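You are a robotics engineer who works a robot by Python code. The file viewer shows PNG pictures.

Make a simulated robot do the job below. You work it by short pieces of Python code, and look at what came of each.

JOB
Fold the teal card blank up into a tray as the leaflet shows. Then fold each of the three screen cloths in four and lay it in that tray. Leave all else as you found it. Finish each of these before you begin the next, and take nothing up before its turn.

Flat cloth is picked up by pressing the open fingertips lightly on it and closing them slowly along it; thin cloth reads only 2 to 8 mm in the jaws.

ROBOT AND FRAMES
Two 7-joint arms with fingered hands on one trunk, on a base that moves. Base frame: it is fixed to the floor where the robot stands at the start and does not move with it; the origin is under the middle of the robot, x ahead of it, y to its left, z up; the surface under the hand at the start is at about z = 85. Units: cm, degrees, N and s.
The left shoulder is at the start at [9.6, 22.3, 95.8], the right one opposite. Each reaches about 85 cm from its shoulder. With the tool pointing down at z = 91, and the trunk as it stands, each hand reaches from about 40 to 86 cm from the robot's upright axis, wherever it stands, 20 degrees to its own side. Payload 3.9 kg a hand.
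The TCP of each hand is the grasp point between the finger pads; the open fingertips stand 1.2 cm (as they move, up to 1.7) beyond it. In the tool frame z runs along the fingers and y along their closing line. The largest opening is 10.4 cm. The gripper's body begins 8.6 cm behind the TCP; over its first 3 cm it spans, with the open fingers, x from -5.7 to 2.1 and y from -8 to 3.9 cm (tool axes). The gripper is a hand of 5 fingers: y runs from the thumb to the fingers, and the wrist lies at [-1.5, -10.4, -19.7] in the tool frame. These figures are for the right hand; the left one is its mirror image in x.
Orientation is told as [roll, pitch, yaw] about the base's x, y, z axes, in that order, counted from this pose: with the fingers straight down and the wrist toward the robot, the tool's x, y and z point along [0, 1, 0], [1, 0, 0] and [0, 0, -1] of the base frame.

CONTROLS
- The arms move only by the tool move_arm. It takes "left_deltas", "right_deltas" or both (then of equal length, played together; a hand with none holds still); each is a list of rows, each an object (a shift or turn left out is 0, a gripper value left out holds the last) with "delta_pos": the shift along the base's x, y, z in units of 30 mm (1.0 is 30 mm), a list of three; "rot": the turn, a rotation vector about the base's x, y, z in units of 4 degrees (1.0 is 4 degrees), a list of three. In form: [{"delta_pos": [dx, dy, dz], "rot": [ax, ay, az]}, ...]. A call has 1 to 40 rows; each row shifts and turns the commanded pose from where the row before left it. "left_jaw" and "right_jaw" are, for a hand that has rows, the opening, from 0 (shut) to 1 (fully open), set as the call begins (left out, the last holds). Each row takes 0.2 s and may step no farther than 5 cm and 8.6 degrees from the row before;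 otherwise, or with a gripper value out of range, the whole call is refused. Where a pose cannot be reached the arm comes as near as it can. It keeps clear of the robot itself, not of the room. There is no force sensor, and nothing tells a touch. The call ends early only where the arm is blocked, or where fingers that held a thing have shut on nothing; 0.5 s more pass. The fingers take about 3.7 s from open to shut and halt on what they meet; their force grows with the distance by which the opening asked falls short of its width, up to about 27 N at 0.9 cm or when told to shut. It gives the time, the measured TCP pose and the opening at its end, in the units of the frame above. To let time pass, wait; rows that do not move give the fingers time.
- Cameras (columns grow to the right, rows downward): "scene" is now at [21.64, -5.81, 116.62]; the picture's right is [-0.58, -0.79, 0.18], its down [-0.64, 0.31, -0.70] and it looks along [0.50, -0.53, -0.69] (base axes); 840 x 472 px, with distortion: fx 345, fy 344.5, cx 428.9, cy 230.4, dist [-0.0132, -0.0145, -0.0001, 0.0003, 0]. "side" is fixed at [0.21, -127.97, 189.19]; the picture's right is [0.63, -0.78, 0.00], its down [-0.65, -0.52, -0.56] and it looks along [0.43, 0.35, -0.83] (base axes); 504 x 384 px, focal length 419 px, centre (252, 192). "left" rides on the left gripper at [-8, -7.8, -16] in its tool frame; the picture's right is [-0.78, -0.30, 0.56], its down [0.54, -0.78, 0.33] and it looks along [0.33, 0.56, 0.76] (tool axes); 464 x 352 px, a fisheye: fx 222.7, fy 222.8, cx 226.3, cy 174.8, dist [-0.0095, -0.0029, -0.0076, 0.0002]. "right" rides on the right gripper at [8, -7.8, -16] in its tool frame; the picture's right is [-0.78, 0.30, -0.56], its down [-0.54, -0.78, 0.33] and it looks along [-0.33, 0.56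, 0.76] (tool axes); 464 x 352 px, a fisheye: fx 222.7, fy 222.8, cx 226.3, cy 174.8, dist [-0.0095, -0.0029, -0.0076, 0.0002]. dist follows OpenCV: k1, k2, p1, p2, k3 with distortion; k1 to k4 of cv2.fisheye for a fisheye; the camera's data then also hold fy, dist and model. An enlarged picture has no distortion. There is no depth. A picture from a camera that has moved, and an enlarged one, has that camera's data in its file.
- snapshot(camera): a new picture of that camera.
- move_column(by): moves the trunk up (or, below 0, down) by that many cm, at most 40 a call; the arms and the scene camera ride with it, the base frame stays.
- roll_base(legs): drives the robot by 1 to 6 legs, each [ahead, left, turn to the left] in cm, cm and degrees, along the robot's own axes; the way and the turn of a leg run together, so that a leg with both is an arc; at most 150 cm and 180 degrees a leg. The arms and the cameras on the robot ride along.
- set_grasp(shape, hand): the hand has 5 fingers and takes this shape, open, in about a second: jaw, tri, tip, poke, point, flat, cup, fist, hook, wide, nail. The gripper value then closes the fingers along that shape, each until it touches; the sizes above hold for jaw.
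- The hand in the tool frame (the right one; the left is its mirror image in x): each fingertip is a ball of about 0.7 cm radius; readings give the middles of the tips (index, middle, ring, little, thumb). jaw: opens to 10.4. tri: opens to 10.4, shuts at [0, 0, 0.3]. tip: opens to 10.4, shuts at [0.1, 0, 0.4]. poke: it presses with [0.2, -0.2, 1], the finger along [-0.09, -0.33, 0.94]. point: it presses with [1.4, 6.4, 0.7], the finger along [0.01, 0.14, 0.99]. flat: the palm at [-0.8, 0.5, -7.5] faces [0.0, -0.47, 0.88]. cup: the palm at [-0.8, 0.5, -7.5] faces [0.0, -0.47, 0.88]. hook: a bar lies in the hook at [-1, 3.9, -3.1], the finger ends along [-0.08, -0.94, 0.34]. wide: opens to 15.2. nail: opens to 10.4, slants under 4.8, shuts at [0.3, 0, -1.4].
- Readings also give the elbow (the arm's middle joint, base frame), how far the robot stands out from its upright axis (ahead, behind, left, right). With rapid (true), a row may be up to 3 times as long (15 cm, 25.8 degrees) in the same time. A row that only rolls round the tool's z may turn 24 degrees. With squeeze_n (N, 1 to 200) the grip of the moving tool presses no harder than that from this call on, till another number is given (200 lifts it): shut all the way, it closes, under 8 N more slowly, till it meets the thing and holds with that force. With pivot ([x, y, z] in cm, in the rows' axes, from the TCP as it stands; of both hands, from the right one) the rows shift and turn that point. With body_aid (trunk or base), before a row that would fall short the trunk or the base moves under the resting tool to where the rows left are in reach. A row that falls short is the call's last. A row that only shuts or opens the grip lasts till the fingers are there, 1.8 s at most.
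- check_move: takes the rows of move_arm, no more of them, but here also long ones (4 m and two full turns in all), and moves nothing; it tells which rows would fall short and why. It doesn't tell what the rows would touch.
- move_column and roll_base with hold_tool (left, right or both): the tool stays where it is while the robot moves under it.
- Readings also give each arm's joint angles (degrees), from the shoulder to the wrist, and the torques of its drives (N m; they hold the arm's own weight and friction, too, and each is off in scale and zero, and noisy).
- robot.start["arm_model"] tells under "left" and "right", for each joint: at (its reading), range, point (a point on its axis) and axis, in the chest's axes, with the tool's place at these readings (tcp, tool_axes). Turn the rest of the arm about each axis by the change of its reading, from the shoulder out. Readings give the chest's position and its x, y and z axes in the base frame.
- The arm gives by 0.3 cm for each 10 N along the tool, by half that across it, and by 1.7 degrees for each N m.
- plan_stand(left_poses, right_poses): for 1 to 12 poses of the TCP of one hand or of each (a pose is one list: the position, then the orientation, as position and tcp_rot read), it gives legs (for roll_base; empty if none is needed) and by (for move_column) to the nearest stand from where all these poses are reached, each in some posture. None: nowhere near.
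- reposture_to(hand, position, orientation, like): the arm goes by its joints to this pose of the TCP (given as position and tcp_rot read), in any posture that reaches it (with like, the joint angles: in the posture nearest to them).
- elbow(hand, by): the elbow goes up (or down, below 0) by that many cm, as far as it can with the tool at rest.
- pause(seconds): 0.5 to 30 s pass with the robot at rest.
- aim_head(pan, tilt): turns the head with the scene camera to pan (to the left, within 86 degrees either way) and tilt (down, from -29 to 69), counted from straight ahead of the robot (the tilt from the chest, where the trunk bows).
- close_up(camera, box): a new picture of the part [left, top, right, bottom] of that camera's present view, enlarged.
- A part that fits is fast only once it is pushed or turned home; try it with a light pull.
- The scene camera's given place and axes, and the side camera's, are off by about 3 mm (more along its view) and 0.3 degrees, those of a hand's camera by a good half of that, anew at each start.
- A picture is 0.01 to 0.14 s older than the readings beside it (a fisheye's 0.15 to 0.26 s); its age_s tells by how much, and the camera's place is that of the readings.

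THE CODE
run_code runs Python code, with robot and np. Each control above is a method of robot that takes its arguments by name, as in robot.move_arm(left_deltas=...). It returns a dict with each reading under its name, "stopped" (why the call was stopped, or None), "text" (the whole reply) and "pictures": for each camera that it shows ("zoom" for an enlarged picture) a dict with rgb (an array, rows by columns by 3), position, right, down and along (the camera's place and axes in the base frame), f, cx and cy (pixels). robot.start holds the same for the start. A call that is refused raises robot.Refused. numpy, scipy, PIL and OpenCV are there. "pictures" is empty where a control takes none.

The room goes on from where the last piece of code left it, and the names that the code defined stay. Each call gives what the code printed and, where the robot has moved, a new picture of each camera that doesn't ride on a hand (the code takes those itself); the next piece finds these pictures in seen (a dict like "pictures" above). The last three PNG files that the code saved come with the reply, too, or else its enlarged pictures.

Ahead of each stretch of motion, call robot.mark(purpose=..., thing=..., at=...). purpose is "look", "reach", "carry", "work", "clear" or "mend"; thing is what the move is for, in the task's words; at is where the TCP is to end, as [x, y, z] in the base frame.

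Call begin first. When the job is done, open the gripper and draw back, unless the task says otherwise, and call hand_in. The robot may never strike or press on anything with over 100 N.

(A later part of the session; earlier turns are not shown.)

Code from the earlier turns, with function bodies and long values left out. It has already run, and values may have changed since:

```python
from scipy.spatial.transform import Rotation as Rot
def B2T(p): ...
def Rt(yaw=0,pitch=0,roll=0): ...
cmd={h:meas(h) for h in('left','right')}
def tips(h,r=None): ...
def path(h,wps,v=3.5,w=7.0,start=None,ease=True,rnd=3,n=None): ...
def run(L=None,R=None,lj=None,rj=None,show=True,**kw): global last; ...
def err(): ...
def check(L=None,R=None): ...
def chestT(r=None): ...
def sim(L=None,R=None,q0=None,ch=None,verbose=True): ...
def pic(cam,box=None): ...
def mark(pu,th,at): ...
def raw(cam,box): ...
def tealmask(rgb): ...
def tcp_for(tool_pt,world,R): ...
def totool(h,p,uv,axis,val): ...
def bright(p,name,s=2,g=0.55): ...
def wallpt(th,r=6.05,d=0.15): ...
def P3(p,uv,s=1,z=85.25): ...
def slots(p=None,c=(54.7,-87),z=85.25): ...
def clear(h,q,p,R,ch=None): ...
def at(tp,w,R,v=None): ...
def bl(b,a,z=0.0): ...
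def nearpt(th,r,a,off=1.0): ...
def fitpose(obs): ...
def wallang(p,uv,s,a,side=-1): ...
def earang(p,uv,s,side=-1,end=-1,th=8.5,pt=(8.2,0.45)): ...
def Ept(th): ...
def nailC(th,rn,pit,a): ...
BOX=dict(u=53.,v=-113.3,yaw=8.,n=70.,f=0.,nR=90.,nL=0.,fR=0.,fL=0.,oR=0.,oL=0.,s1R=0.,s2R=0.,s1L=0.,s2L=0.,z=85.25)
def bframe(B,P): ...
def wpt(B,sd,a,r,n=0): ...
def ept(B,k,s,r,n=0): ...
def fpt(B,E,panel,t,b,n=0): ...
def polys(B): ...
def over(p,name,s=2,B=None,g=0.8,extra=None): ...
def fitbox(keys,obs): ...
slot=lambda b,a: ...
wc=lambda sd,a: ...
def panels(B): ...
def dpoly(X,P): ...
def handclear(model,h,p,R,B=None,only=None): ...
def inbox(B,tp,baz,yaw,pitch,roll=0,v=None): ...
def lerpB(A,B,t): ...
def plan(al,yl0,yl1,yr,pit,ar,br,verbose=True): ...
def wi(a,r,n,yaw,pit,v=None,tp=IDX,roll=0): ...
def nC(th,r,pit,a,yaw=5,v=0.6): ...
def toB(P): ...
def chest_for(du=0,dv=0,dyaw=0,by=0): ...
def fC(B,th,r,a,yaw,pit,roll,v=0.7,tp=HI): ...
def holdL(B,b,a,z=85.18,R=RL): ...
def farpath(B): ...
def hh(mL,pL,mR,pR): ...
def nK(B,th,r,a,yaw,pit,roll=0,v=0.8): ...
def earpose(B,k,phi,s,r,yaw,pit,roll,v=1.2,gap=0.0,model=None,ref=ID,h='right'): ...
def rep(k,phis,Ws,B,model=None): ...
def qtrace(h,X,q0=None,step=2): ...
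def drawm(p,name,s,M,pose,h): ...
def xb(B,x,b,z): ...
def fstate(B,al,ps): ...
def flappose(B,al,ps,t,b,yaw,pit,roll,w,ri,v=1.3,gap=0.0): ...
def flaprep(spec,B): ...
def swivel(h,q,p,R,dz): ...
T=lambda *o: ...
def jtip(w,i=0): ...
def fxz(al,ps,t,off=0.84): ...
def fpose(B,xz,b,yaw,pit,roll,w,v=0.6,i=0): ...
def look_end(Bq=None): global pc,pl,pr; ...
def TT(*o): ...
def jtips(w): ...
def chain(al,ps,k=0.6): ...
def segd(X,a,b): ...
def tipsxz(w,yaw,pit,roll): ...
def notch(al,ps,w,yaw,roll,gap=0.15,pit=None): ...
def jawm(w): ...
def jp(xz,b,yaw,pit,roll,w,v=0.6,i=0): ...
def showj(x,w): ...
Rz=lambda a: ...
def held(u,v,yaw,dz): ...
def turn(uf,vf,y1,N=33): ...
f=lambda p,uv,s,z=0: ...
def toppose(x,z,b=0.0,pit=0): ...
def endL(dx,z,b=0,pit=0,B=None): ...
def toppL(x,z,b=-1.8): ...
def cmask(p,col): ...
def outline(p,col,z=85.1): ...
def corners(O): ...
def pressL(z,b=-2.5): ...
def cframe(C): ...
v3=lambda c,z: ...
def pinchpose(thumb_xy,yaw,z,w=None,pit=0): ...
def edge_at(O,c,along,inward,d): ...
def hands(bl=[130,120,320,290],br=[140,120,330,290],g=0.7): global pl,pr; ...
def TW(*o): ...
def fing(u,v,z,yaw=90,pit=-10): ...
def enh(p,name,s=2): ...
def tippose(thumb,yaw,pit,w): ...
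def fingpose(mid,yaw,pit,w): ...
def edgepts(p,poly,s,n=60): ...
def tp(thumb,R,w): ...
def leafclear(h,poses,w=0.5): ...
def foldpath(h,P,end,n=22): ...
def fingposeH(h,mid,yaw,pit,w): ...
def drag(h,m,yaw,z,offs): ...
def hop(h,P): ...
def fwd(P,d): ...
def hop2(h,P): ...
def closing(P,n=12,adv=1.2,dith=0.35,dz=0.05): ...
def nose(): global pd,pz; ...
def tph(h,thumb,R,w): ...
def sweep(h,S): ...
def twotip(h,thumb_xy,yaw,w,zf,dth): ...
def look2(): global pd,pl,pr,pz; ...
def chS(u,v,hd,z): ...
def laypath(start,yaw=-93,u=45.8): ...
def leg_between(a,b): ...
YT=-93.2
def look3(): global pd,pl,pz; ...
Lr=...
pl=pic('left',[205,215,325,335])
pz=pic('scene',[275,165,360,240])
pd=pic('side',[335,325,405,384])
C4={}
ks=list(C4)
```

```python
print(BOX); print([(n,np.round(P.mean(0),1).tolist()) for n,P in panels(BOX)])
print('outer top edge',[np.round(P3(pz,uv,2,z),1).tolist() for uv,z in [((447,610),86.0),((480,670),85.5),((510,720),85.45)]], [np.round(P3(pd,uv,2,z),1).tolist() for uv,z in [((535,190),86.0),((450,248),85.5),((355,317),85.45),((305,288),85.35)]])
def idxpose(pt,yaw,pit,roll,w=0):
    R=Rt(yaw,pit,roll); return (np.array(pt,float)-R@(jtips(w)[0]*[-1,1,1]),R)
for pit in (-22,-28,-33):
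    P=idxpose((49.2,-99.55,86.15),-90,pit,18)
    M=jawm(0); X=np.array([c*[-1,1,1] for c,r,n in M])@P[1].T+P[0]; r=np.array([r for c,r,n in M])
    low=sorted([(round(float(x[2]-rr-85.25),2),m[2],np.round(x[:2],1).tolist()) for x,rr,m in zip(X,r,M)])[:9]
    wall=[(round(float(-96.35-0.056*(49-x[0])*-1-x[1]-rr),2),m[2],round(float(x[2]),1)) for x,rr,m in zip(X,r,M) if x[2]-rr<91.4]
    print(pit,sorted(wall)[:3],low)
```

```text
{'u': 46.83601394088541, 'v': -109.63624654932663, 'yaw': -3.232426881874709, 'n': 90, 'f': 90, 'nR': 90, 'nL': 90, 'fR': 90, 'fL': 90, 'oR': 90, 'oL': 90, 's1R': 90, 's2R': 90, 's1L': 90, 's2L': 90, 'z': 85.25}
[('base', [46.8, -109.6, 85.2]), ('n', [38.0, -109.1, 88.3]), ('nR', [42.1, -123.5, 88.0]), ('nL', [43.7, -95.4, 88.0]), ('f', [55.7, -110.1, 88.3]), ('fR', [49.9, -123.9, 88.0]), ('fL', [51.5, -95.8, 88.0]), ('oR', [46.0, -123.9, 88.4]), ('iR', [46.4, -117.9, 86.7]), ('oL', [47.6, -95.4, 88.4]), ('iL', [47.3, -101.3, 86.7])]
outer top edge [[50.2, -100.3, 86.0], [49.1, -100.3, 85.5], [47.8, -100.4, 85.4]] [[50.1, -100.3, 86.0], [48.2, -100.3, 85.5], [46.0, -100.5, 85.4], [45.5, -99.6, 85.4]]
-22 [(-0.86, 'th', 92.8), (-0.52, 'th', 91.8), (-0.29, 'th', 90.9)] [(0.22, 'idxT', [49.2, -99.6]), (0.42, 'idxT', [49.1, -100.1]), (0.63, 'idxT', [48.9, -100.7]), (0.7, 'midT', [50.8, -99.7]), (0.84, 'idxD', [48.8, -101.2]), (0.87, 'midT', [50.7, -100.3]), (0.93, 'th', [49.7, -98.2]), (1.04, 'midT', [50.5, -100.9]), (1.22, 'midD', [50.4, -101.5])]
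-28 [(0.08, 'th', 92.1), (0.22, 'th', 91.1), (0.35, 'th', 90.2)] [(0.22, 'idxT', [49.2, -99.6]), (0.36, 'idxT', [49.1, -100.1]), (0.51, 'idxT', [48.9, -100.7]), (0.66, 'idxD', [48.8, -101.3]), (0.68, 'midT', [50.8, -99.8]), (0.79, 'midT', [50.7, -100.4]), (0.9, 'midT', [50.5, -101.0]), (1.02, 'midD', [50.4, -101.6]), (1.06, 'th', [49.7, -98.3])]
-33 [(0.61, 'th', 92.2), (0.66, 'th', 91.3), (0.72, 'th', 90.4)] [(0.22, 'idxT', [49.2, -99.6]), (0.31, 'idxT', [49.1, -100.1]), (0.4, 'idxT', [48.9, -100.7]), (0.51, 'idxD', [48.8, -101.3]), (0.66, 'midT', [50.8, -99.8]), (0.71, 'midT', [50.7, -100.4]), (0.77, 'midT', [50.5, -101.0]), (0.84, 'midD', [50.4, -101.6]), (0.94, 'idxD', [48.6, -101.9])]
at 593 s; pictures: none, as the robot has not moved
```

```python
mark('mend','blue screen cloth',(49.2,-99.6,86.4))
last=robot.set_grasp(shape='poke',hand='left')
print(last['left_fingertips'],last['left_width']); err()
pz2=pic('scene',[290,80,410,190]); bright(pz2,'a.png',1.8,0.6)
pl2=pic('left',[130,110,370,350]); bright(pl2,'b.png',1.8,0.7)
```

```text
[[-0.17, 0.46, 0.4], [0.91, -0.42, -4.16], [2.46, -0.77, -4.79], [3.75, -0.83, -5.69], [-1.16, 0.14, -3.8]] 0.0
t 594.8 chest [-15.75 -96.32 125.18]
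  left [  40.02 -116.92  100.97] err [ 0.02  0.08 -0.03] [0.   0.   0.06] w 0.0 elb [ 32.24 -80.07 126.1 ] q [  93   35 -101   76  112  -52  -33] tq [22.6   0.06  9.19  0.63]
  right [  11.31 -134.13   94.86] err [-0.    0.09  0.04] [-0.11 -0.09  0.  ] w 6.05 elb [ -26.55 -146.72  111.1 ] q [ 42  56 -55 126  43 -69  38] tq [10.32  4.71  5.32  2.75]
at 595 s; pictures: scene, side, a.png, b.png
```

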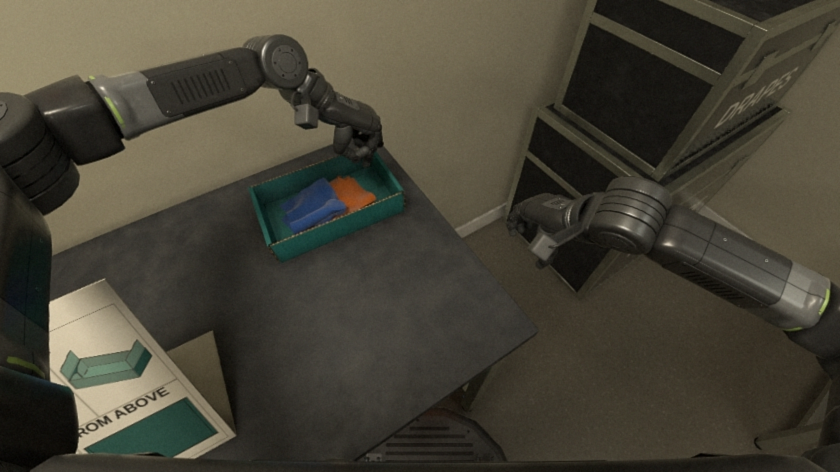

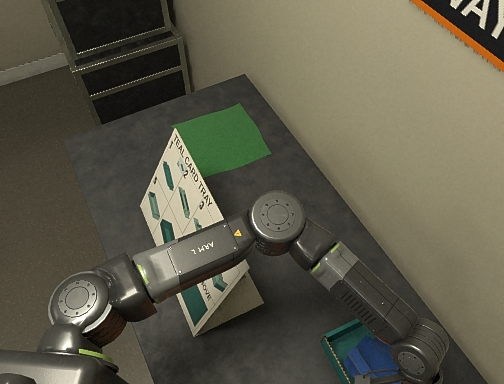

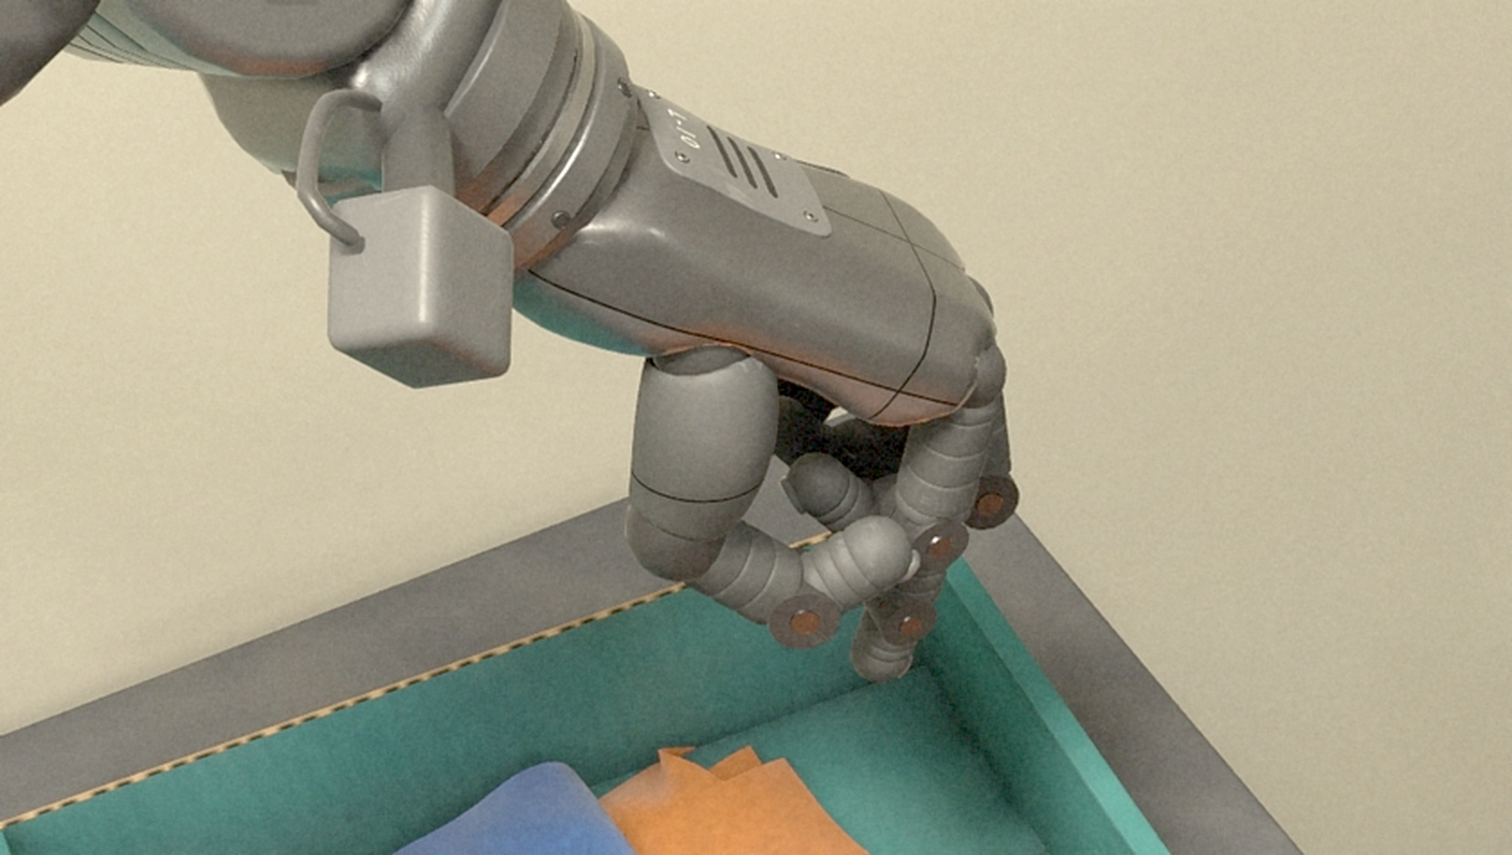

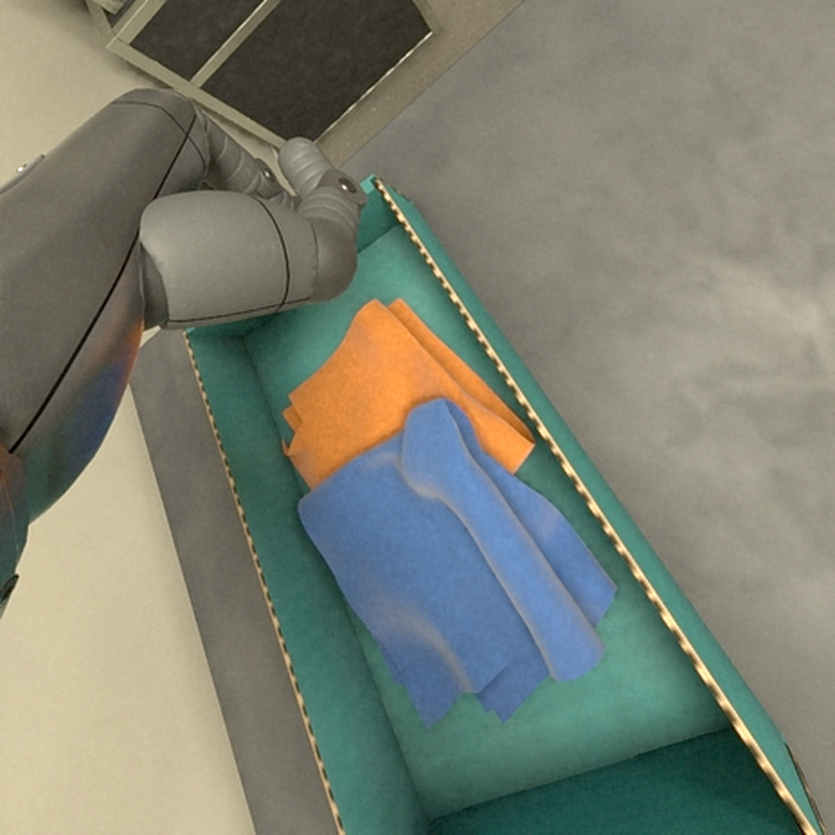

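```python
def pokem():
    M=[]; seg=lambda a,b,r0,r1,n:[M.append((np.array(a)+(np.array(b)-np.array(a))*s,r0+(r1-r0)*s,n)) for s in (0,0.33,0.67,1)]
    seg((-0.17,0.46,0.4),(-0.4,1.9,-3.4),0.7,0.9,'idx'); seg((-0.4,1.9,-3.4),(-0.5,2.75,-7.9),0.95,1.2,'idxP')
    for x,t,z in ((1.15,(0.91,-0.42,-4.16),-3.0),(2.85,(2.46,-0.77,-4.79),-3.3),(4.4,(3.75,-0.83,-5.69),-4.2)):
        seg(t,(x,0.8,z+0.2),0.7,0.85,'curl'); seg((x,0.8,z+0.2),(x,2.9,z-0.2),0.85,0.95,'curl'); seg((x,2.9,z-0.2),(x,2.7,-8),0.95,1.3,'curlP')
    seg((-1.16,0.14,-3.8),(-1.1,-1.5,-2.5),0.75,0.95,'th'); seg((-1.1,-1.5,-2.5),(-1.0,-4.0,-4.9),0.95,1.4,'th'); seg((-1.0,-4.0,-4.9),(-1,-3.6,-9.5),1.5,2,'thM')
    return M
def pokepose(pt,yaw,pit,roll):
    R=Rt(yaw,pit,roll); return (np.array(pt,float)-R@np.array([-0.17,0.46,0.4]),R)
def inT(X):
    return (np.array(X)-[BOX['u'],BOX['v'],85.25])@Rot.from_euler('z',BOX['yaw'],degrees=True).as_matrix()
def traycl(M,P):
    X=inT(np.array([c for c,r,n in M])@P[1].T+P[0]); r=np.array([r for c,r,n in M]); h=np.maximum(X[:,2]-6.15,0); o={}
    for nm,d in (('left',13.3-X[:,1]),('far',8.7-X[:,0]),('near',8.7+X[:,0]),('right',13.3+X[:,1])):
        dd=np.where(h>0,np.hypot(np.maximum(d,0),h),d)-r; o[nm]=(round(float(dd.min()),1),M[dd.argmin()][2])
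    low=X[:,2]-r; i=np.argsort(low); o['low']=[(round(float(low[j]),1),M[j][2]) for j in i if M[j][2]!='idx'][:2]
    return o
for pit,roll in ((-27,18),(-27,28),(-24,28)):
    A0=pokepose((49.2,-99.55,86.1),-90,pit,roll); A1=pokepose((51.8,-100.3,86.1),-90,pit,roll)
    print(pit,roll,traycl(pokem(),A0),traycl(pokem(),A1))
A0=pokepose((49.2,-99.55,85.9),-90,-26,26); A1=pokepose((51.7,-100.2,85.9),-90,-26,26)
Lr=path('left',[(A0[0]+[-1,-2,9],A0[1],3),(A0[0]+[0,0,2.5],A0[1],1.6),(A0[0],A0[1],0.6)])
sim(Lr+[A1],None)
```

```text
-27 18 {'left': (0.2, 'thM'), 'far': (2.8, 'curl'), 'near': (6.1, 'thM'), 'right': (16.2, 'curlP'), 'low': [(2.2, 'curl'), (2.2, 'curlP')]} {'left': (0.8, 'thM'), 'far': (0.2, 'curl'), 'near': (8.4, 'thM'), 'right': (15.6, 'curlP'), 'low': [(2.2, 'curl'), (2.2, 'curlP')]}
-27 28 {'left': (-0.1, 'thM'), 'far': (3.9, 'curl'), 'near': (4.5, 'thM'), 'right': (16.0, 'curlP'), 'low': [(2.1, 'idxP'), (2.2, 'curl')]} {'left': (0.4, 'thM'), 'far': (1.3, 'curl'), 'near': (6.7, 'thM'), 'right': (15.4, 'curlP'), 'low': [(2.1, 'idxP'), (2.2, 'curl')]}
-24 28 {'left': (-0.5, 'thM'), 'far': (3.9, 'curl'), 'near': (4.5, 'thM'), 'right': (16.5, 'curlP'), 'low': [(2.3, 'idxP'), (2.4, 'curl')]} {'left': (0.1, 'thM'), 'far': (1.3, 'curl'), 'near': (6.7, 'thM'), 'right': (15.9, 'curlP'), 'low': [(2.3, 'idxP'), (2.4, 'curl')]}
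18 rows {'left -ikerr': (-0.0, 17, ''), 'left elbowbend': (76.7, 0, ''), 'left limit': (23.8, 16, 3), 'left leaflet': (5.5, 16, 'fore'), 'left wall': (15.9, 17, 'palm'), 'left table': (6.5, 17, 'palm'), 'arms': (28.2, 0, ('cam', 'cam'))}
   left end q [  89   41 -122   77   76  -39  -23] elbow [ 32.21 -75.95 123.56]
at 595 s; pictures: none, as the robot has not moved
```

```python
A0=pokepose((49.2,-99.6,85.95),-90,-34,24); A1=pokepose((51.7,-100.2,85.95),-90,-34,24)
print(traycl(pokem(),A0),traycl(pokem(),A1))
Lr=path('left',[(A0[0]+[-1,-2.5,8.5],A0[1],3),(A0[0]+[0,-0.1,2.5],A0[1],1.6),(A0[0],A0[1],0.6)])
print(min(traycl(pokem(),P)['left'] for P in Lr))
sim(Lr+[A1],None)
mark('mend','blue screen cloth',A1[0])
run(Lr,None)
print(tips('left')[0])
pl=pic('left',[170,150,350,330]); bright(pl,'b.png',2,0.7)
pz=pic('scene',[250,150,360,245]); bright(pz,'a.png',1.6,0.7)
```

```text
{'left': (0.8, 'thM'), 'far': (3.4, 'curl'), 'near': (5.1, 'thM'), 'right': (15.1, 'curlP'), 'low': [(1.6, 'curl'), (1.6, 'curlP')]} {'left': (1.2, 'thM'), 'far': (0.9, 'curl'), 'near': (7.3, 'thM'), 'right': (14.6, 'curlP'), 'low': [(1.6, 'curl'), (1.6, 'curlP')]}
(0.8, 'thM')
18 rows {'left -ikerr': (-0.0, 17, ''), 'left elbowbend': (71.3, 17, ''), 'left limit': (22.3, 16, 3), 'left leaflet': (6.7, 16, 'fore'), 'left wall': (15.6, 17, 'palm'), 'left table': (6.0, 16, 'palm'), 'arms': (28.1, 0, ('cam', 'cam'))}
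   left end q [  89   36 -123   71   81  -47  -26] elbow [ 32.39 -79.22 123.59]
t 599.1 chest [-15.75 -96.28 125.21]
  left [ 49.21 -99.43  86.54] err [ 0.02  0.03 -0.03] [ 0.2  -0.   -0.04] w 0.0 elb [ 32.09 -77.42 123.7 ] q [  89   39 -122   79   74  -49  -20] tq [20.85  0.22  7.99  0.94]
  right [  11.33 -134.1    94.86] err [0.02 0.12 0.04] [-0.11 -0.09  0.  ] w 6.05 elb [ -26.55 -146.72  111.2 ] q [ 42  56 -55 126  43 -69  38] tq [10.11  4.56  5.45  2.68]
[ 49.18 -99.29  86.33]
at 599 s; pictures: scene, side, b.png, a.png
```

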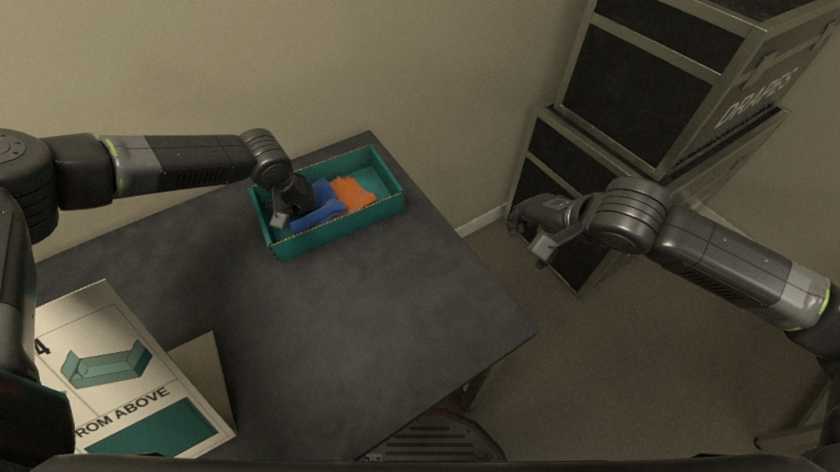

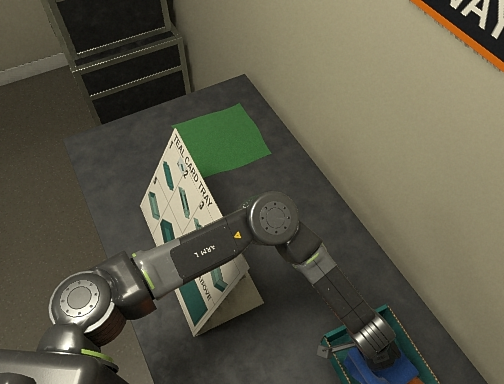

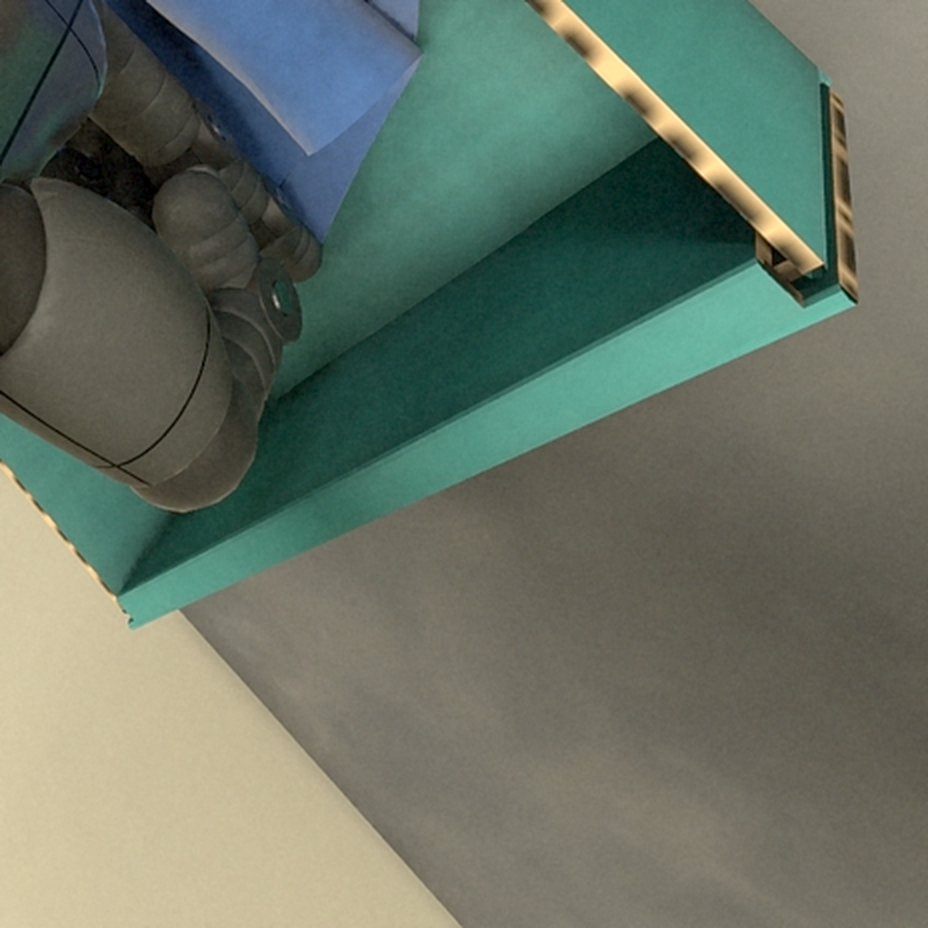

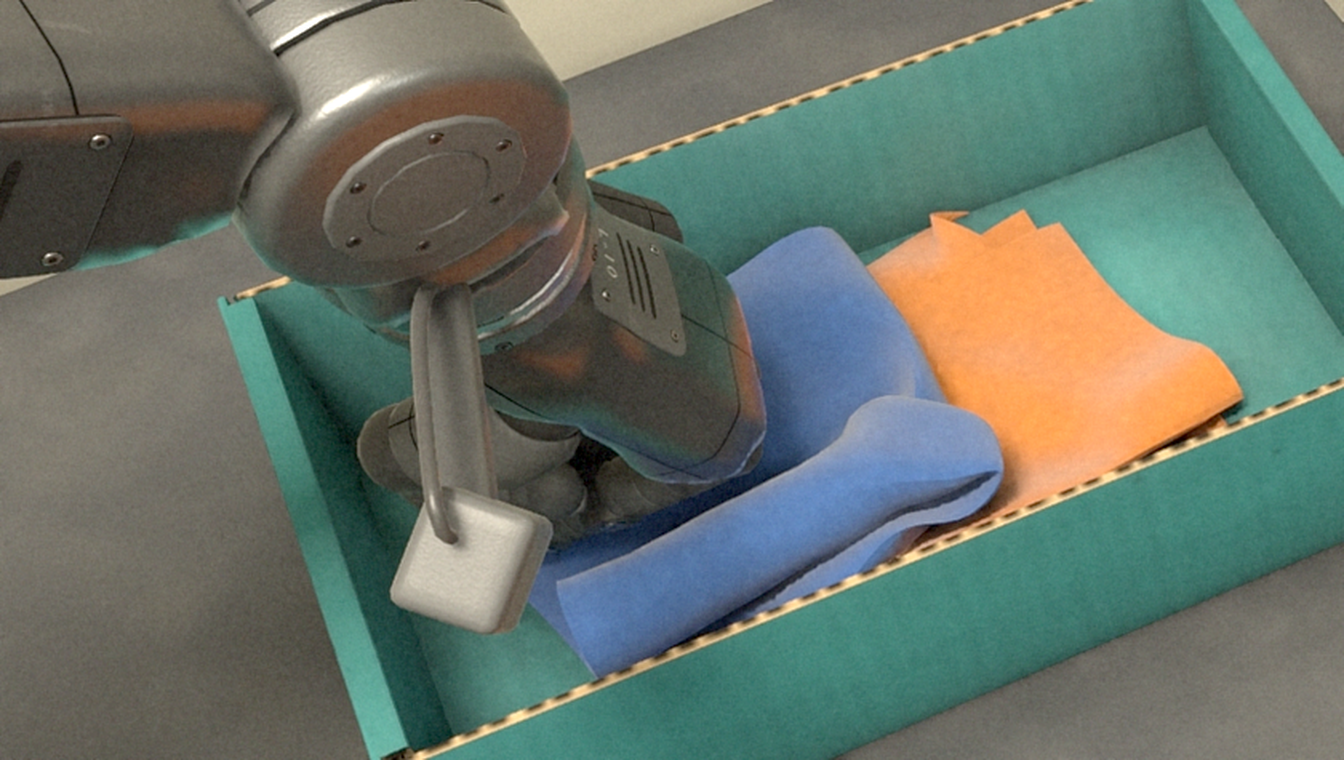

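```python
A1=pokepose((51.8,-100.5,85.88),-90,-34,24)
Lr=path('left',[(A0[0]+[0.1,-0.05,-0.07],A0[1],0.1),(A1[0],A1[1],0.5),(A1[0]+[0.02,0,0],A1[1],0.02),(A1[0]+[0,0,2.5],A1[1],0.9),(A1[0]+[-1.5,-2.5,9],A1[1],2),((41,-116,101),Rt(YT-6,-6),3)])
sim(Lr,None)
run(Lr,None)
pl=pic('left',[230,230,350,350]); bright(pl,'b.png',2.2,0.7)
pz=pic('scene',[275,165,360,240]); bright(pz,'a.png',1.7,0.7)
pd=pic('side',[335,325,405,384]); bright(pd,'c.png',1.6,0.7)
```

```text
22 rows {'left -ikerr': (-0.0, 21, ''), 'left elbowbend': (70.9, 8, ''), 'left limit': (25.5, 0, 3), 'left leaflet': (6.2, 0, 'fore'), 'left wall': (15.5, 9, 'palm'), 'left table': (6.0, 6, 'palm'), 'arms': (29.0, 21, ('cam', 'cam'))}
   left end q [  92   34 -100   74  111  -55  -34] elbow [ 32.41 -80.22 125.74]
t 604.1 chest [-15.76 -96.32 125.19]
  left [  40.94 -115.99  101.01] err [-0.06  0.01  0.01] [ 0.08 -0.11 -0.25] w 0.0 elb [ 32.28 -80.16 125.9 ] q [  92   35 -100   74  111  -55  -34] tq [22.03  0.5   9.77  0.48]
  right [  11.3  -134.13   94.88] err [-0.01  0.08  0.06] [-0.11 -0.09  0.  ] w 6.05 elb [ -26.55 -146.72  111.2 ] q [ 42  56 -55 126  43 -69  38] tq [10.13  4.53  5.3   2.54]
at 604 s; pictures: scene, side, b.png, a.png, c.png
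```

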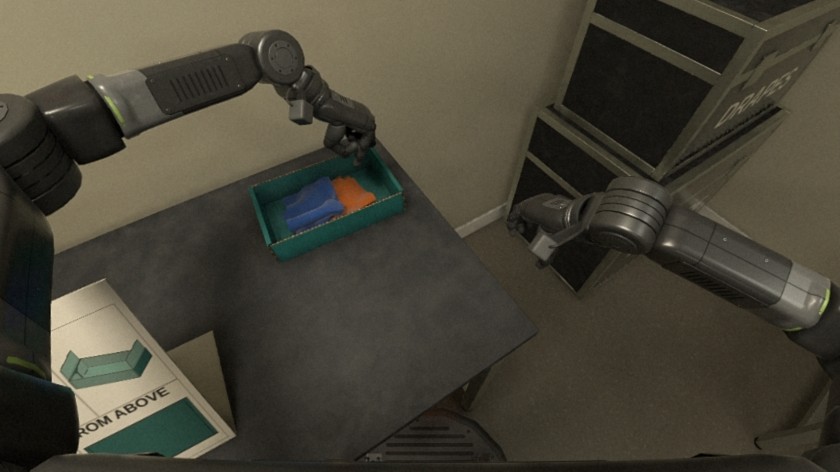

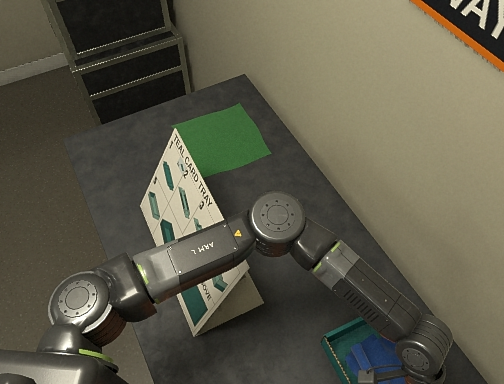

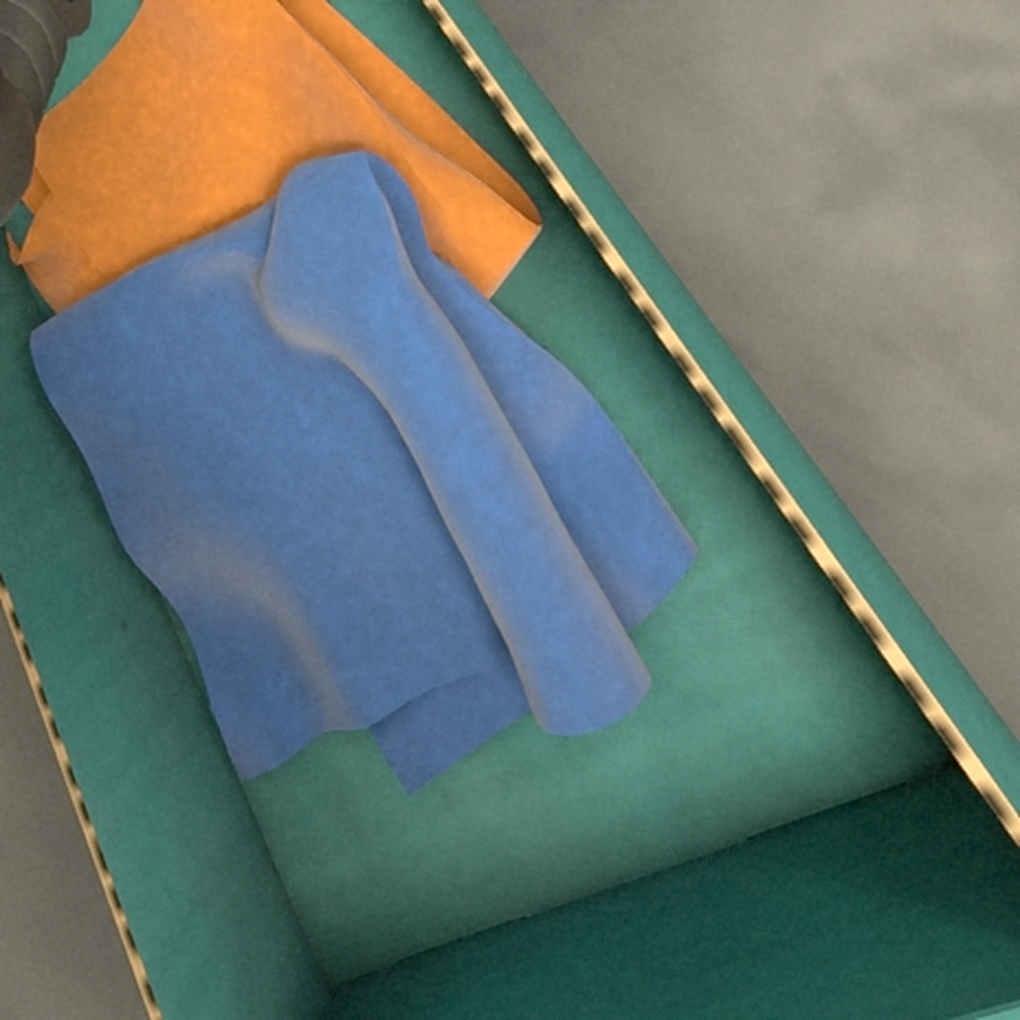

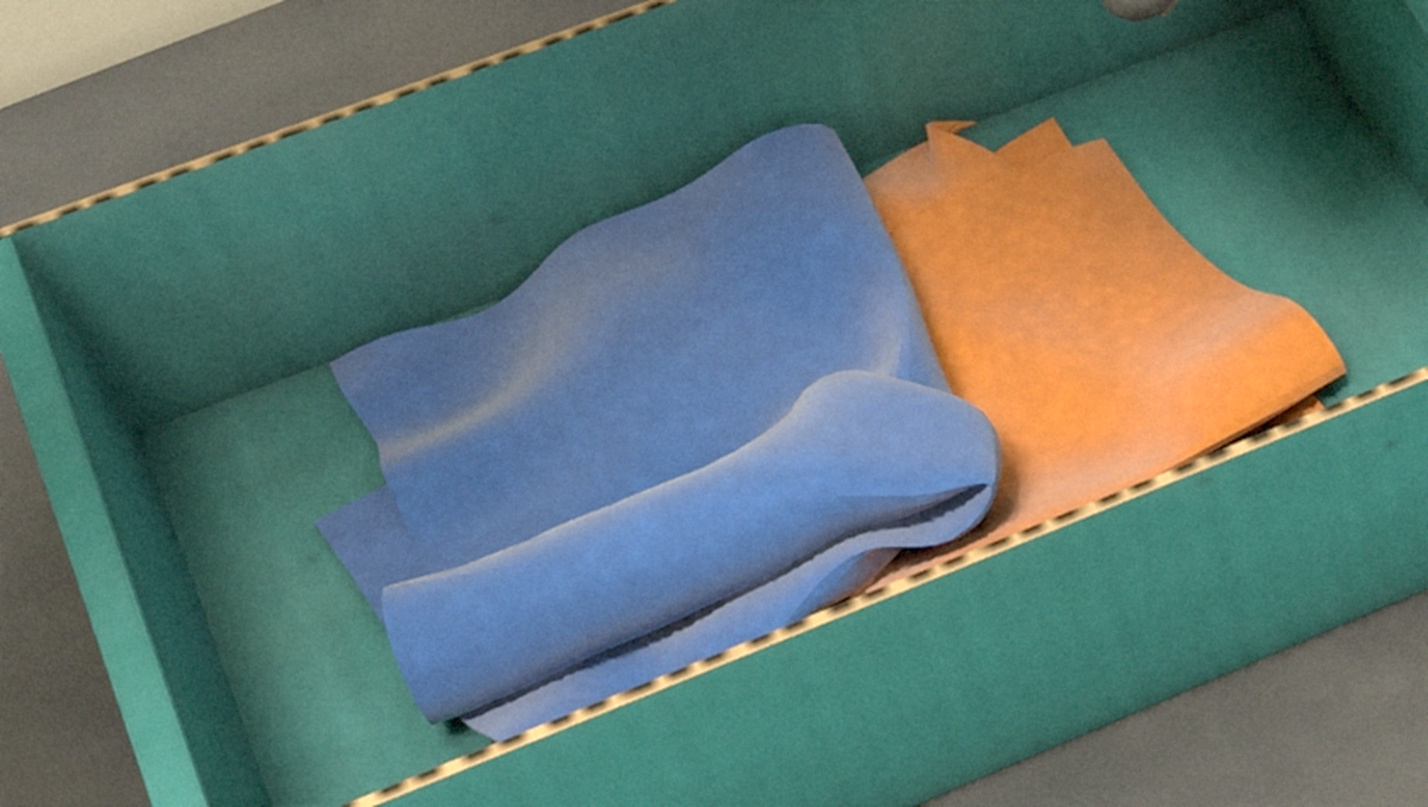

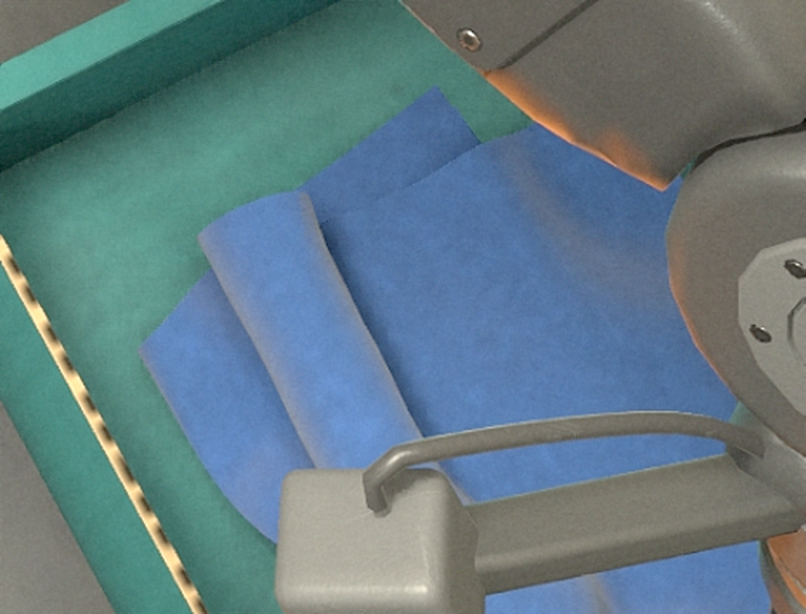

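```python
print('outerTop',TW((pz,(331,363),1.7),(pl,(243,780),2.2)))
print('inner1',TW((pz,(316,524),1.7),(pl,(411,794),2.2),(pd,(436,87),1.6)))
print('tubeTop',TW((pz,(384,588),1.7),(pd,(303,191),1.6)),'tube near',TW((pz,(432,722),1.7),(pd,(198,237),1.6),(pl,(650,683),2.2)))
print('tubeL',TW((pd,(139,348),1.6),(pl,(697,552),2.2)))
print('outerBot?',P3(pl,(210,703),2.2,85.4))
print('fold far',TW((pz,(825,127),1.7),(pl,(32,335),2.2)))
pl3=pic('left',[240,295,290,345]); bright(pl3,'b.png',2,0.5)
```

```text
outerTop (array([  56.18, -100.72,   84.95]), array([0.07, 0.07]))
inner1 (array([ 51.53, -99.08,  85.35]), array([0.06, 0.18, 0.13]))
tubeTop (array([ 46.21, -99.83,  88.33]), array([0.03, 0.03])) tube near (array([ 44.31, -99.34,  86.41]), array([0.12, 0.18, 0.27]))
tubeL (array([  41.98, -100.57,   85.5 ]), array([0.18, 0.18]))
outerBot? [  55.85 -102.46   85.4 ]
fold far (array([  55.12, -112.41,   86.77]), array([0.02, 0.02]))
at 604 s; pictures: b.png
```

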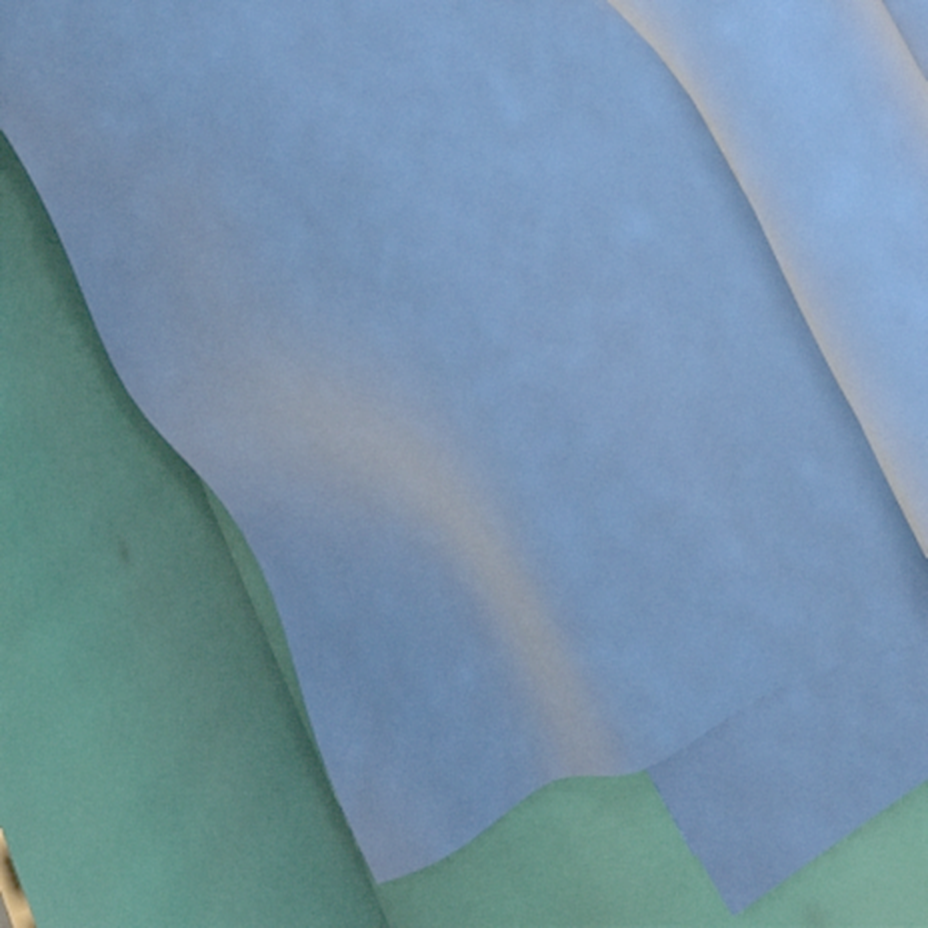

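```python
print('outer top edge',[np.round(P3(pd,uv,1.6,z),1).tolist() for uv,z in [((490,143),86.0),((440,168),85.7),((390,195),85.5),((330,222),85.45)]], 'inner edge',[np.round(P3(pd,uv,1.6,z),1).tolist() for uv,z in [((480,143),85.35),((370,140),85.35),((303,190),85.35)]])
for yaw,pit,roll in ((-90,-34,35),(-90,-36,40),(-100,-34,32),(-105,-32,28),(-110,-32,25)):
    A0=pokepose((50.7,-100.3,85.9),yaw,pit,roll); A1=pokepose((53.4,-101.2,85.9),yaw,pit,roll)
    print(yaw,pit,roll,traycl(pokem(),A0),traycl(pokem(),A1),np.round(A0[1]@np.array([0.09,-0.33,0.94]),2))
    Lr=path('left',[(A0[0]+[-1,-2.5,8.5],A0[1],3),(A0[0]+[0,-0.1,2.5],A0[1],1.6),(A0[0],A0[1],0.6)])
    sim(Lr+[A1],None)
```

```text
outer top edge [[51.5, -100.8, 86.0], [50.2, -100.7, 85.7], [48.9, -100.6, 85.5], [47.3, -100.4, 85.4]] inner edge [[51.5, -100.6, 85.4], [49.3, -99.4, 85.4], [47.2, -99.5, 85.4]]
-90 -34 35 {'left': (0.9, 'thM'), 'far': (3.1, 'curl'), 'near': (4.5, 'thM'), 'right': (14.4, 'curlP'), 'low': [(1.4, 'idxP'), (1.4, 'curl')]} {'left': (1.7, 'thM'), 'far': (0.3, 'curl'), 'near': (7.0, 'thM'), 'right': (13.6, 'curlP'), 'low': [(1.4, 'idxP'), (1.4, 'curl')]} [ 0.61  0.68 -0.41]
18 rows {'left -ikerr': (-0.0, 17, ''), 'left elbowbend': (74.6, 17, ''), 'left limit': (21.9, 16, 3), 'left leaflet': (5.7, 16, 'fore'), 'left wall': (15.8, 17, 'palm'), 'left table': (5.2, 16, 'palm'), 'arms': (29.0, 0, ('cam', 'cam'))}
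   left end q [  89   36 -125   75   65  -43  -19] elbow [ 32.36 -79.15 123.25]
-90 -36 40 {'left': (1.0, 'thM'), 'far': (3.6, 'curl'), 'near': (3.7, 'thM'), 'right': (14.1, 'curlP'), 'low': [(1.1, 'idxP'), (1.2, 'curl')]} {'left': (1.7, 'thM'), 'far': (0.9, 'curl'), 'near': (6.3, 'thM'), 'right': (13.4, 'curlP'), 'low': [(1.1, 'idxP'), (1.2, 'curl')]} [ 0.67  0.66 -0.34]
19 rows {'left -ikerr': (-0.0, 18, ''), 'left elbowbend': (74.8, 0, ''), 'left limit': (20.3, 16, 3), 'left leaflet': (5.5, 17, 'fore'), 'left wall': (16.7, 18, 'palm'), 'left table': (4.7, 18, 'palm'), 'arms': (28.9, 2, ('cam', 'cam'))}
   left end q [  89   35 -126   77   57  -43  -14] elbow [ 32.36 -79.31 123.33]
-100 -34 32 {'left': (0.5, 'thM'), 'far': (3.4, 'curl'), 'near': (4.9, 'thM'), 'right': (14.5, 'curlP'), 'low': [(1.4, 'curl'), (1.4, 'curlP')]} {'left': (1.2, 'thM'), 'far': (0.7, 'curl'), 'near': (7.4, 'thM'), 'right': (13.8, 'curlP'), 'low': [(1.4, 'curl'), (1.4, 'curlP')]} [ 0.69  0.58 -0.44]
18 rows {'left -ikerr': (-0.0, 17, ''), 'left elbowbend': (74.5, 17, ''), 'left limit': (24.7, 15, 3), 'left leaflet': (5.3, 16, 'fore'), 'left wall': (16.2, 17, 'palm'), 'left table': (5.5, 17, 'palm'), 'arms': (29.1, 0, ('cam', 'cam'))}
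   left end q [  88   38 -122   74   71  -40  -34] elbow [ 32.29 -77.71 122.86]
-105 -32 28 {'left': (0.2, 'thM'), 'far': (3.3, 'curl'), 'near': (5.6, 'thM'), 'right': (14.8, 'curlP'), 'low': [(1.6, 'curl'), (1.6, 'curlP')]} {'left': (0.9, 'thM'), 'far': (0.6, 'curl'), 'near': (8.0, 'thM'), 'right': (14.0, 'curlP'), 'low': [(1.6, 'curl'), (1.6, 'curlP')]} [ 0.68  0.54 -0.49]
17 rows {'left -ikerr': (-0.0, 16, ''), 'left elbowbend': (72.2, 16, ''), 'left limit': (27.8, 15, 3), 'left leaflet': (5.1, 15, 'fore'), 'left wall': (15.9, 16, 'palm'), 'left table': (5.9, 15, 'palm'), 'arms': (29.3, 0, ('cam', 'cam'))}
   left end q [  86   40 -118   72   79  -40  -46] elbow [ 32.2  -76.93 122.31]
-110 -32 25 {'left': (0.2, 'thM'), 'far': (3.3, 'curl'), 'near': (5.5, 'idxP'), 'right': (14.8, 'curlP'), 'low': [(1.6, 'curl'), (1.6, 'curlP')]} {'left': (0.9, 'thM'), 'far': (0.6, 'curl'), 'near': (8.2, 'idxP'), 'right': (14.0, 'curlP'), 'low': [(1.6, 'curl'), (1.6, 'curlP')]} [ 0.69  0.5  -0.52]
17 rows {'left -ikerr': (-0.0, 16, ''), 'left elbowbend': (69.7, 16, ''), 'left limit': (30.1, 14, 3), 'left leaflet': (5.1, 15, 'fore'), 'left wall': (15.8, 16, 'palm'), 'left table': (6.1, 16, 'palm'), 'arms': (29.3, 0, ('cam', 'cam'))}
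   left end q [  85   40 -115   70   85  -43  -56] elbow [ 32.15 -76.91 121.83]
at 604 s; pictures: none, as the robot has not moved
```

```python
def pokemR(): return [(c*np.array([-1,1,1]),r,n) for c,r,n in pokem()]
def pokeR(pt,yaw,pit,roll):
    R=Rt(yaw,pit,roll); return (np.array(pt,float)-R@np.array([0.17,0.46,0.4]),R)
for yaw,pit,roll in ((0,10,0),(10,14,5),(15,16,8),(0,18,8),(0,22,10)):
    A0=pokeR((50.7,-100.0,85.9),yaw,pit,roll); A1=pokeR((53.3,-100.7,85.9),yaw,pit,roll)
    print(yaw,pit,roll,traycl(pokemR(),A0),traycl(pokemR(),A1),np.round(A0[1]@np.array([-0.09,-0.33,0.94]),2))
    X=np.array([c for c,r,n in pokemR()])@A0[1].T+A0[0]; r=np.array([r for c,r,n in pokemR()])
    tube=np.array([[46.2+0.06*t,-99.8-t,88.2] for t in np.linspace(0,10,11)])
    print('   tube',np.round((np.linalg.norm(X[:,None]-tube[None],axis=2)-r[:,None]).min(),1))
# left hand's parking place, relative to the robot
x,y,h=last['robot x, y, heading']; b=B2T([x,y,0]); h0=h+23.06
def rel(ah,lf,z,yaw,pit,st=None):
    u,v,hd=st or (b[0],b[1],h0); Q=Rot.from_euler('z',hd,degrees=True).as_matrix(); return (Q@np.array([ah,lf,0])+[u,v,z],Rt(yaw+hd,pit))
PK=rel(42,10,108,-45,8); print(PK[0])
Lr=path('left',[PK]); q=sim(Lr,None)
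for st in [(-14,-98,-20),(-14.5,-98.5,-10),(-15,-99,-3)]:
    ch=chS(*st,125.2); c=dict(cmd); cp,C=chestT(); Q=ch[1]@C.T
    cmd['left']=rel(42,10,108,-45,8,st); cmd['right']=(Q@(c['right'][0]-cp)+ch[0],Q@c['right'][1])
    print(st,np.round(cmd['left'][0]),np.round(cmd['right'][0]),leafclear('left',[cmd['left']],5))
    A0=pokeR((50.7,-100.0,85.9),8,16,6)
    Rr=path('right',[(A0[0]+[-6,-3,12],A0[1]),(A0[0]+[0,0,3],A0[1]),A0])
    sim([cmd['left']],Rr,q0={'left':q['left']},ch=ch); cmd.update(c)
```

```text
0 10 0 {'left': (1.3, 'thM'), 'far': (2.5, 'curlP'), 'near': (4.9, 'thM'), 'right': (17.6, 'curlP'), 'low': [(2.2, 'th'), (2.2, 'th')]} {'left': (1.9, 'thM'), 'far': (-0.1, 'curlP'), 'near': (7.4, 'thM'), 'right': (17.0, 'curlP'), 'low': [(2.2, 'th'), (2.2, 'th')]} [-0.16 -0.09 -0.98]
   tube 0.4
10 14 5 {'left': (2.4, 'th'), 'far': (2.0, 'curl'), 'near': (4.4, 'thM'), 'right': (17.0, 'curlP'), 'low': [(2.1, 'th'), (2.1, 'th')]} {'left': (3.0, 'th'), 'far': (-0.6, 'curl'), 'near': (7.0, 'thM'), 'right': (16.4, 'curlP'), 'low': [(2.1, 'th'), (2.1, 'th')]} [-0.09 -0.02 -1.  ]
   tube 0.0
15 16 8 {'left': (2.7, 'idxP'), 'far': (1.7, 'curl'), 'near': (4.4, 'thM'), 'right': (16.6, 'curlP'), 'low': [(2.0, 'th'), (2.0, 'th')]} {'left': (3.2, 'idxP'), 'far': (-1.0, 'curl'), 'near': (7.0, 'thM'), 'right': (16.1, 'curlP'), 'low': [(2.0, 'th'), (2.0, 'th')]} [-0.07  0.03 -1.  ]
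   tube -0.1
0 18 8 {'left': (2.2, 'th'), 'far': (3.0, 'curl'), 'near': (3.8, 'thM'), 'right': (16.3, 'curlP'), 'low': [(1.9, 'th'), (1.9, 'th')]} {'left': (2.7, 'th'), 'far': (0.3, 'curl'), 'near': (6.2, 'thM'), 'right': (15.8, 'curlP'), 'low': [(1.9, 'th'), (1.9, 'th')]} [-0.02  0.04 -1.  ]
   tube -0.3
0 22 10 {'left': (2.3, 'th'), 'far': (3.2, 'curl'), 'near': (3.1, 'thM'), 'right': (16.0, 'curlP'), 'low': [(1.8, 'th'), (1.8, 'th')]} {'left': (2.8, 'th'), 'far': (0.6, 'curl'), 'near': (5.6, 'thM'), 'right': (15.5, 'curlP'), 'low': [(1.8, 'th'), (1.8, 'th')]} [ 0.05  0.07 -1.  ]
   tube -0.6
[  27.26 -111.69  108.  ]
7 rows {'left -ikerr': (-0.0, 6, ''), 'left elbowbend': (78.2, 0, ''), 'left limit': (18.7, 6, 4), 'left leaflet': (9.3, 0, 'upper'), 'left wall': (20.8, 0, 'wrist'), 'left table': (23.2, 0, 'palm'), 'arms': (22.0, 6, ('cam', 'cam'))}
   left end q [ 106   54 -107  125   69  -42   38] elbow [ 30.26 -68.92 130.44]
(-14, -98, -20) [  29. -103.  108.] [  18. -128.   95.] (13.1, 0, 'wrist')
17 rows {'left -ikerr': (-0.0, 16, ''), 'left elbowbend': (125.3, 0, ''), 'left limit': (18.7, 16, 4), 'left leaflet': (11.7, 0, 'fore'), 'left wall': (35.0, 0, 'palm'), 'left table': (29.8, 16, 'palm'), 'right -ikerr': (-0.0, 16, ''), 'right elbowbend': (30.5, 16, ''), 'right limit': (5.5, 16, 2), 'right leaflet': (15.4, 12, 'cam'), 'right wall': (17.9, 16, 'palm'), 'right table': (7.3, 16, 'palm'), 'arms': (-0.3, 9, ('palm', 'cam'))}
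   left end q [ 106   54 -107  125   69  -42   38] elbow [ 22.61 -60.56 130.45]
   right end q [ 57 -18 -66  30  25 -27  33] elbow [   8.32 -117.36  109.28]
(-14.5, -98.5, -10) [ 29. -96. 108.] [  22. -123.   95.] (9.9, 0, 'flange')
15 rows {'left -ikerr': (-0.0, 14, ''), 'left elbowbend': (125.3, 0, ''), 'left limit': (18.7, 14, 4), 'left leaflet': (9.9, 0, 'flange'), 'left wall': (35.8, 14, 'palm'), 'left table': (29.8, 14, 'palm'), 'right -ikerr': (-0.0, 14, ''), 'right elbowbend': (48.0, 14, ''), 'right limit': (19.0, 0, 4), 'right leaflet': (15.4, 10, 'cam'), 'right wall': (17.9, 14, 'palm'), 'right table': (7.3, 14, 'palm'), 'arms': (1.7, 8, ('palm', 'cam'))}
   left end q [ 106   54 -107  125   69  -42   38] elbow [ 15.05 -55.27 130.45]
   right end q [ 54  -3 -63  48  16 -36  44] elbow [   9.95 -121.72  106.55]
(-15, -99, -3) [ 27. -91. 108.] [  25. -119.   95.] (7.7, 0, 'th')
14 rows {'left -ikerr': (-0.0, 13, ''), 'left elbowbend': (125.3, 0, ''), 'left limit': (18.7, 13, 4), 'left leaflet': (7.1, 13, 'palm'), 'left wall': (37.2, 0, 'palm'), 'left table': (29.8, 13, 'palm'), 'right -ikerr': (-0.0, 13, ''), 'right elbowbend': (56.5, 13, ''), 'right limit': (19.2, 0, 4), 'right leaflet': (15.4, 9, 'cam'), 'right wall': (17.9, 13, 'palm'), 'right table': (7.3, 13, 'palm'), 'arms': (5.4, 8, ('palm', 'cam'))}
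   left end q [ 106   54 -107  125   69  -42   38] elbow [  9.06 -52.49 130.45]
   right end q [ 51   5 -60  56  13 -40  49] elbow [  11.25 -123.9   105.45]
at 604 s; pictures: none, as the robot has not moved
```

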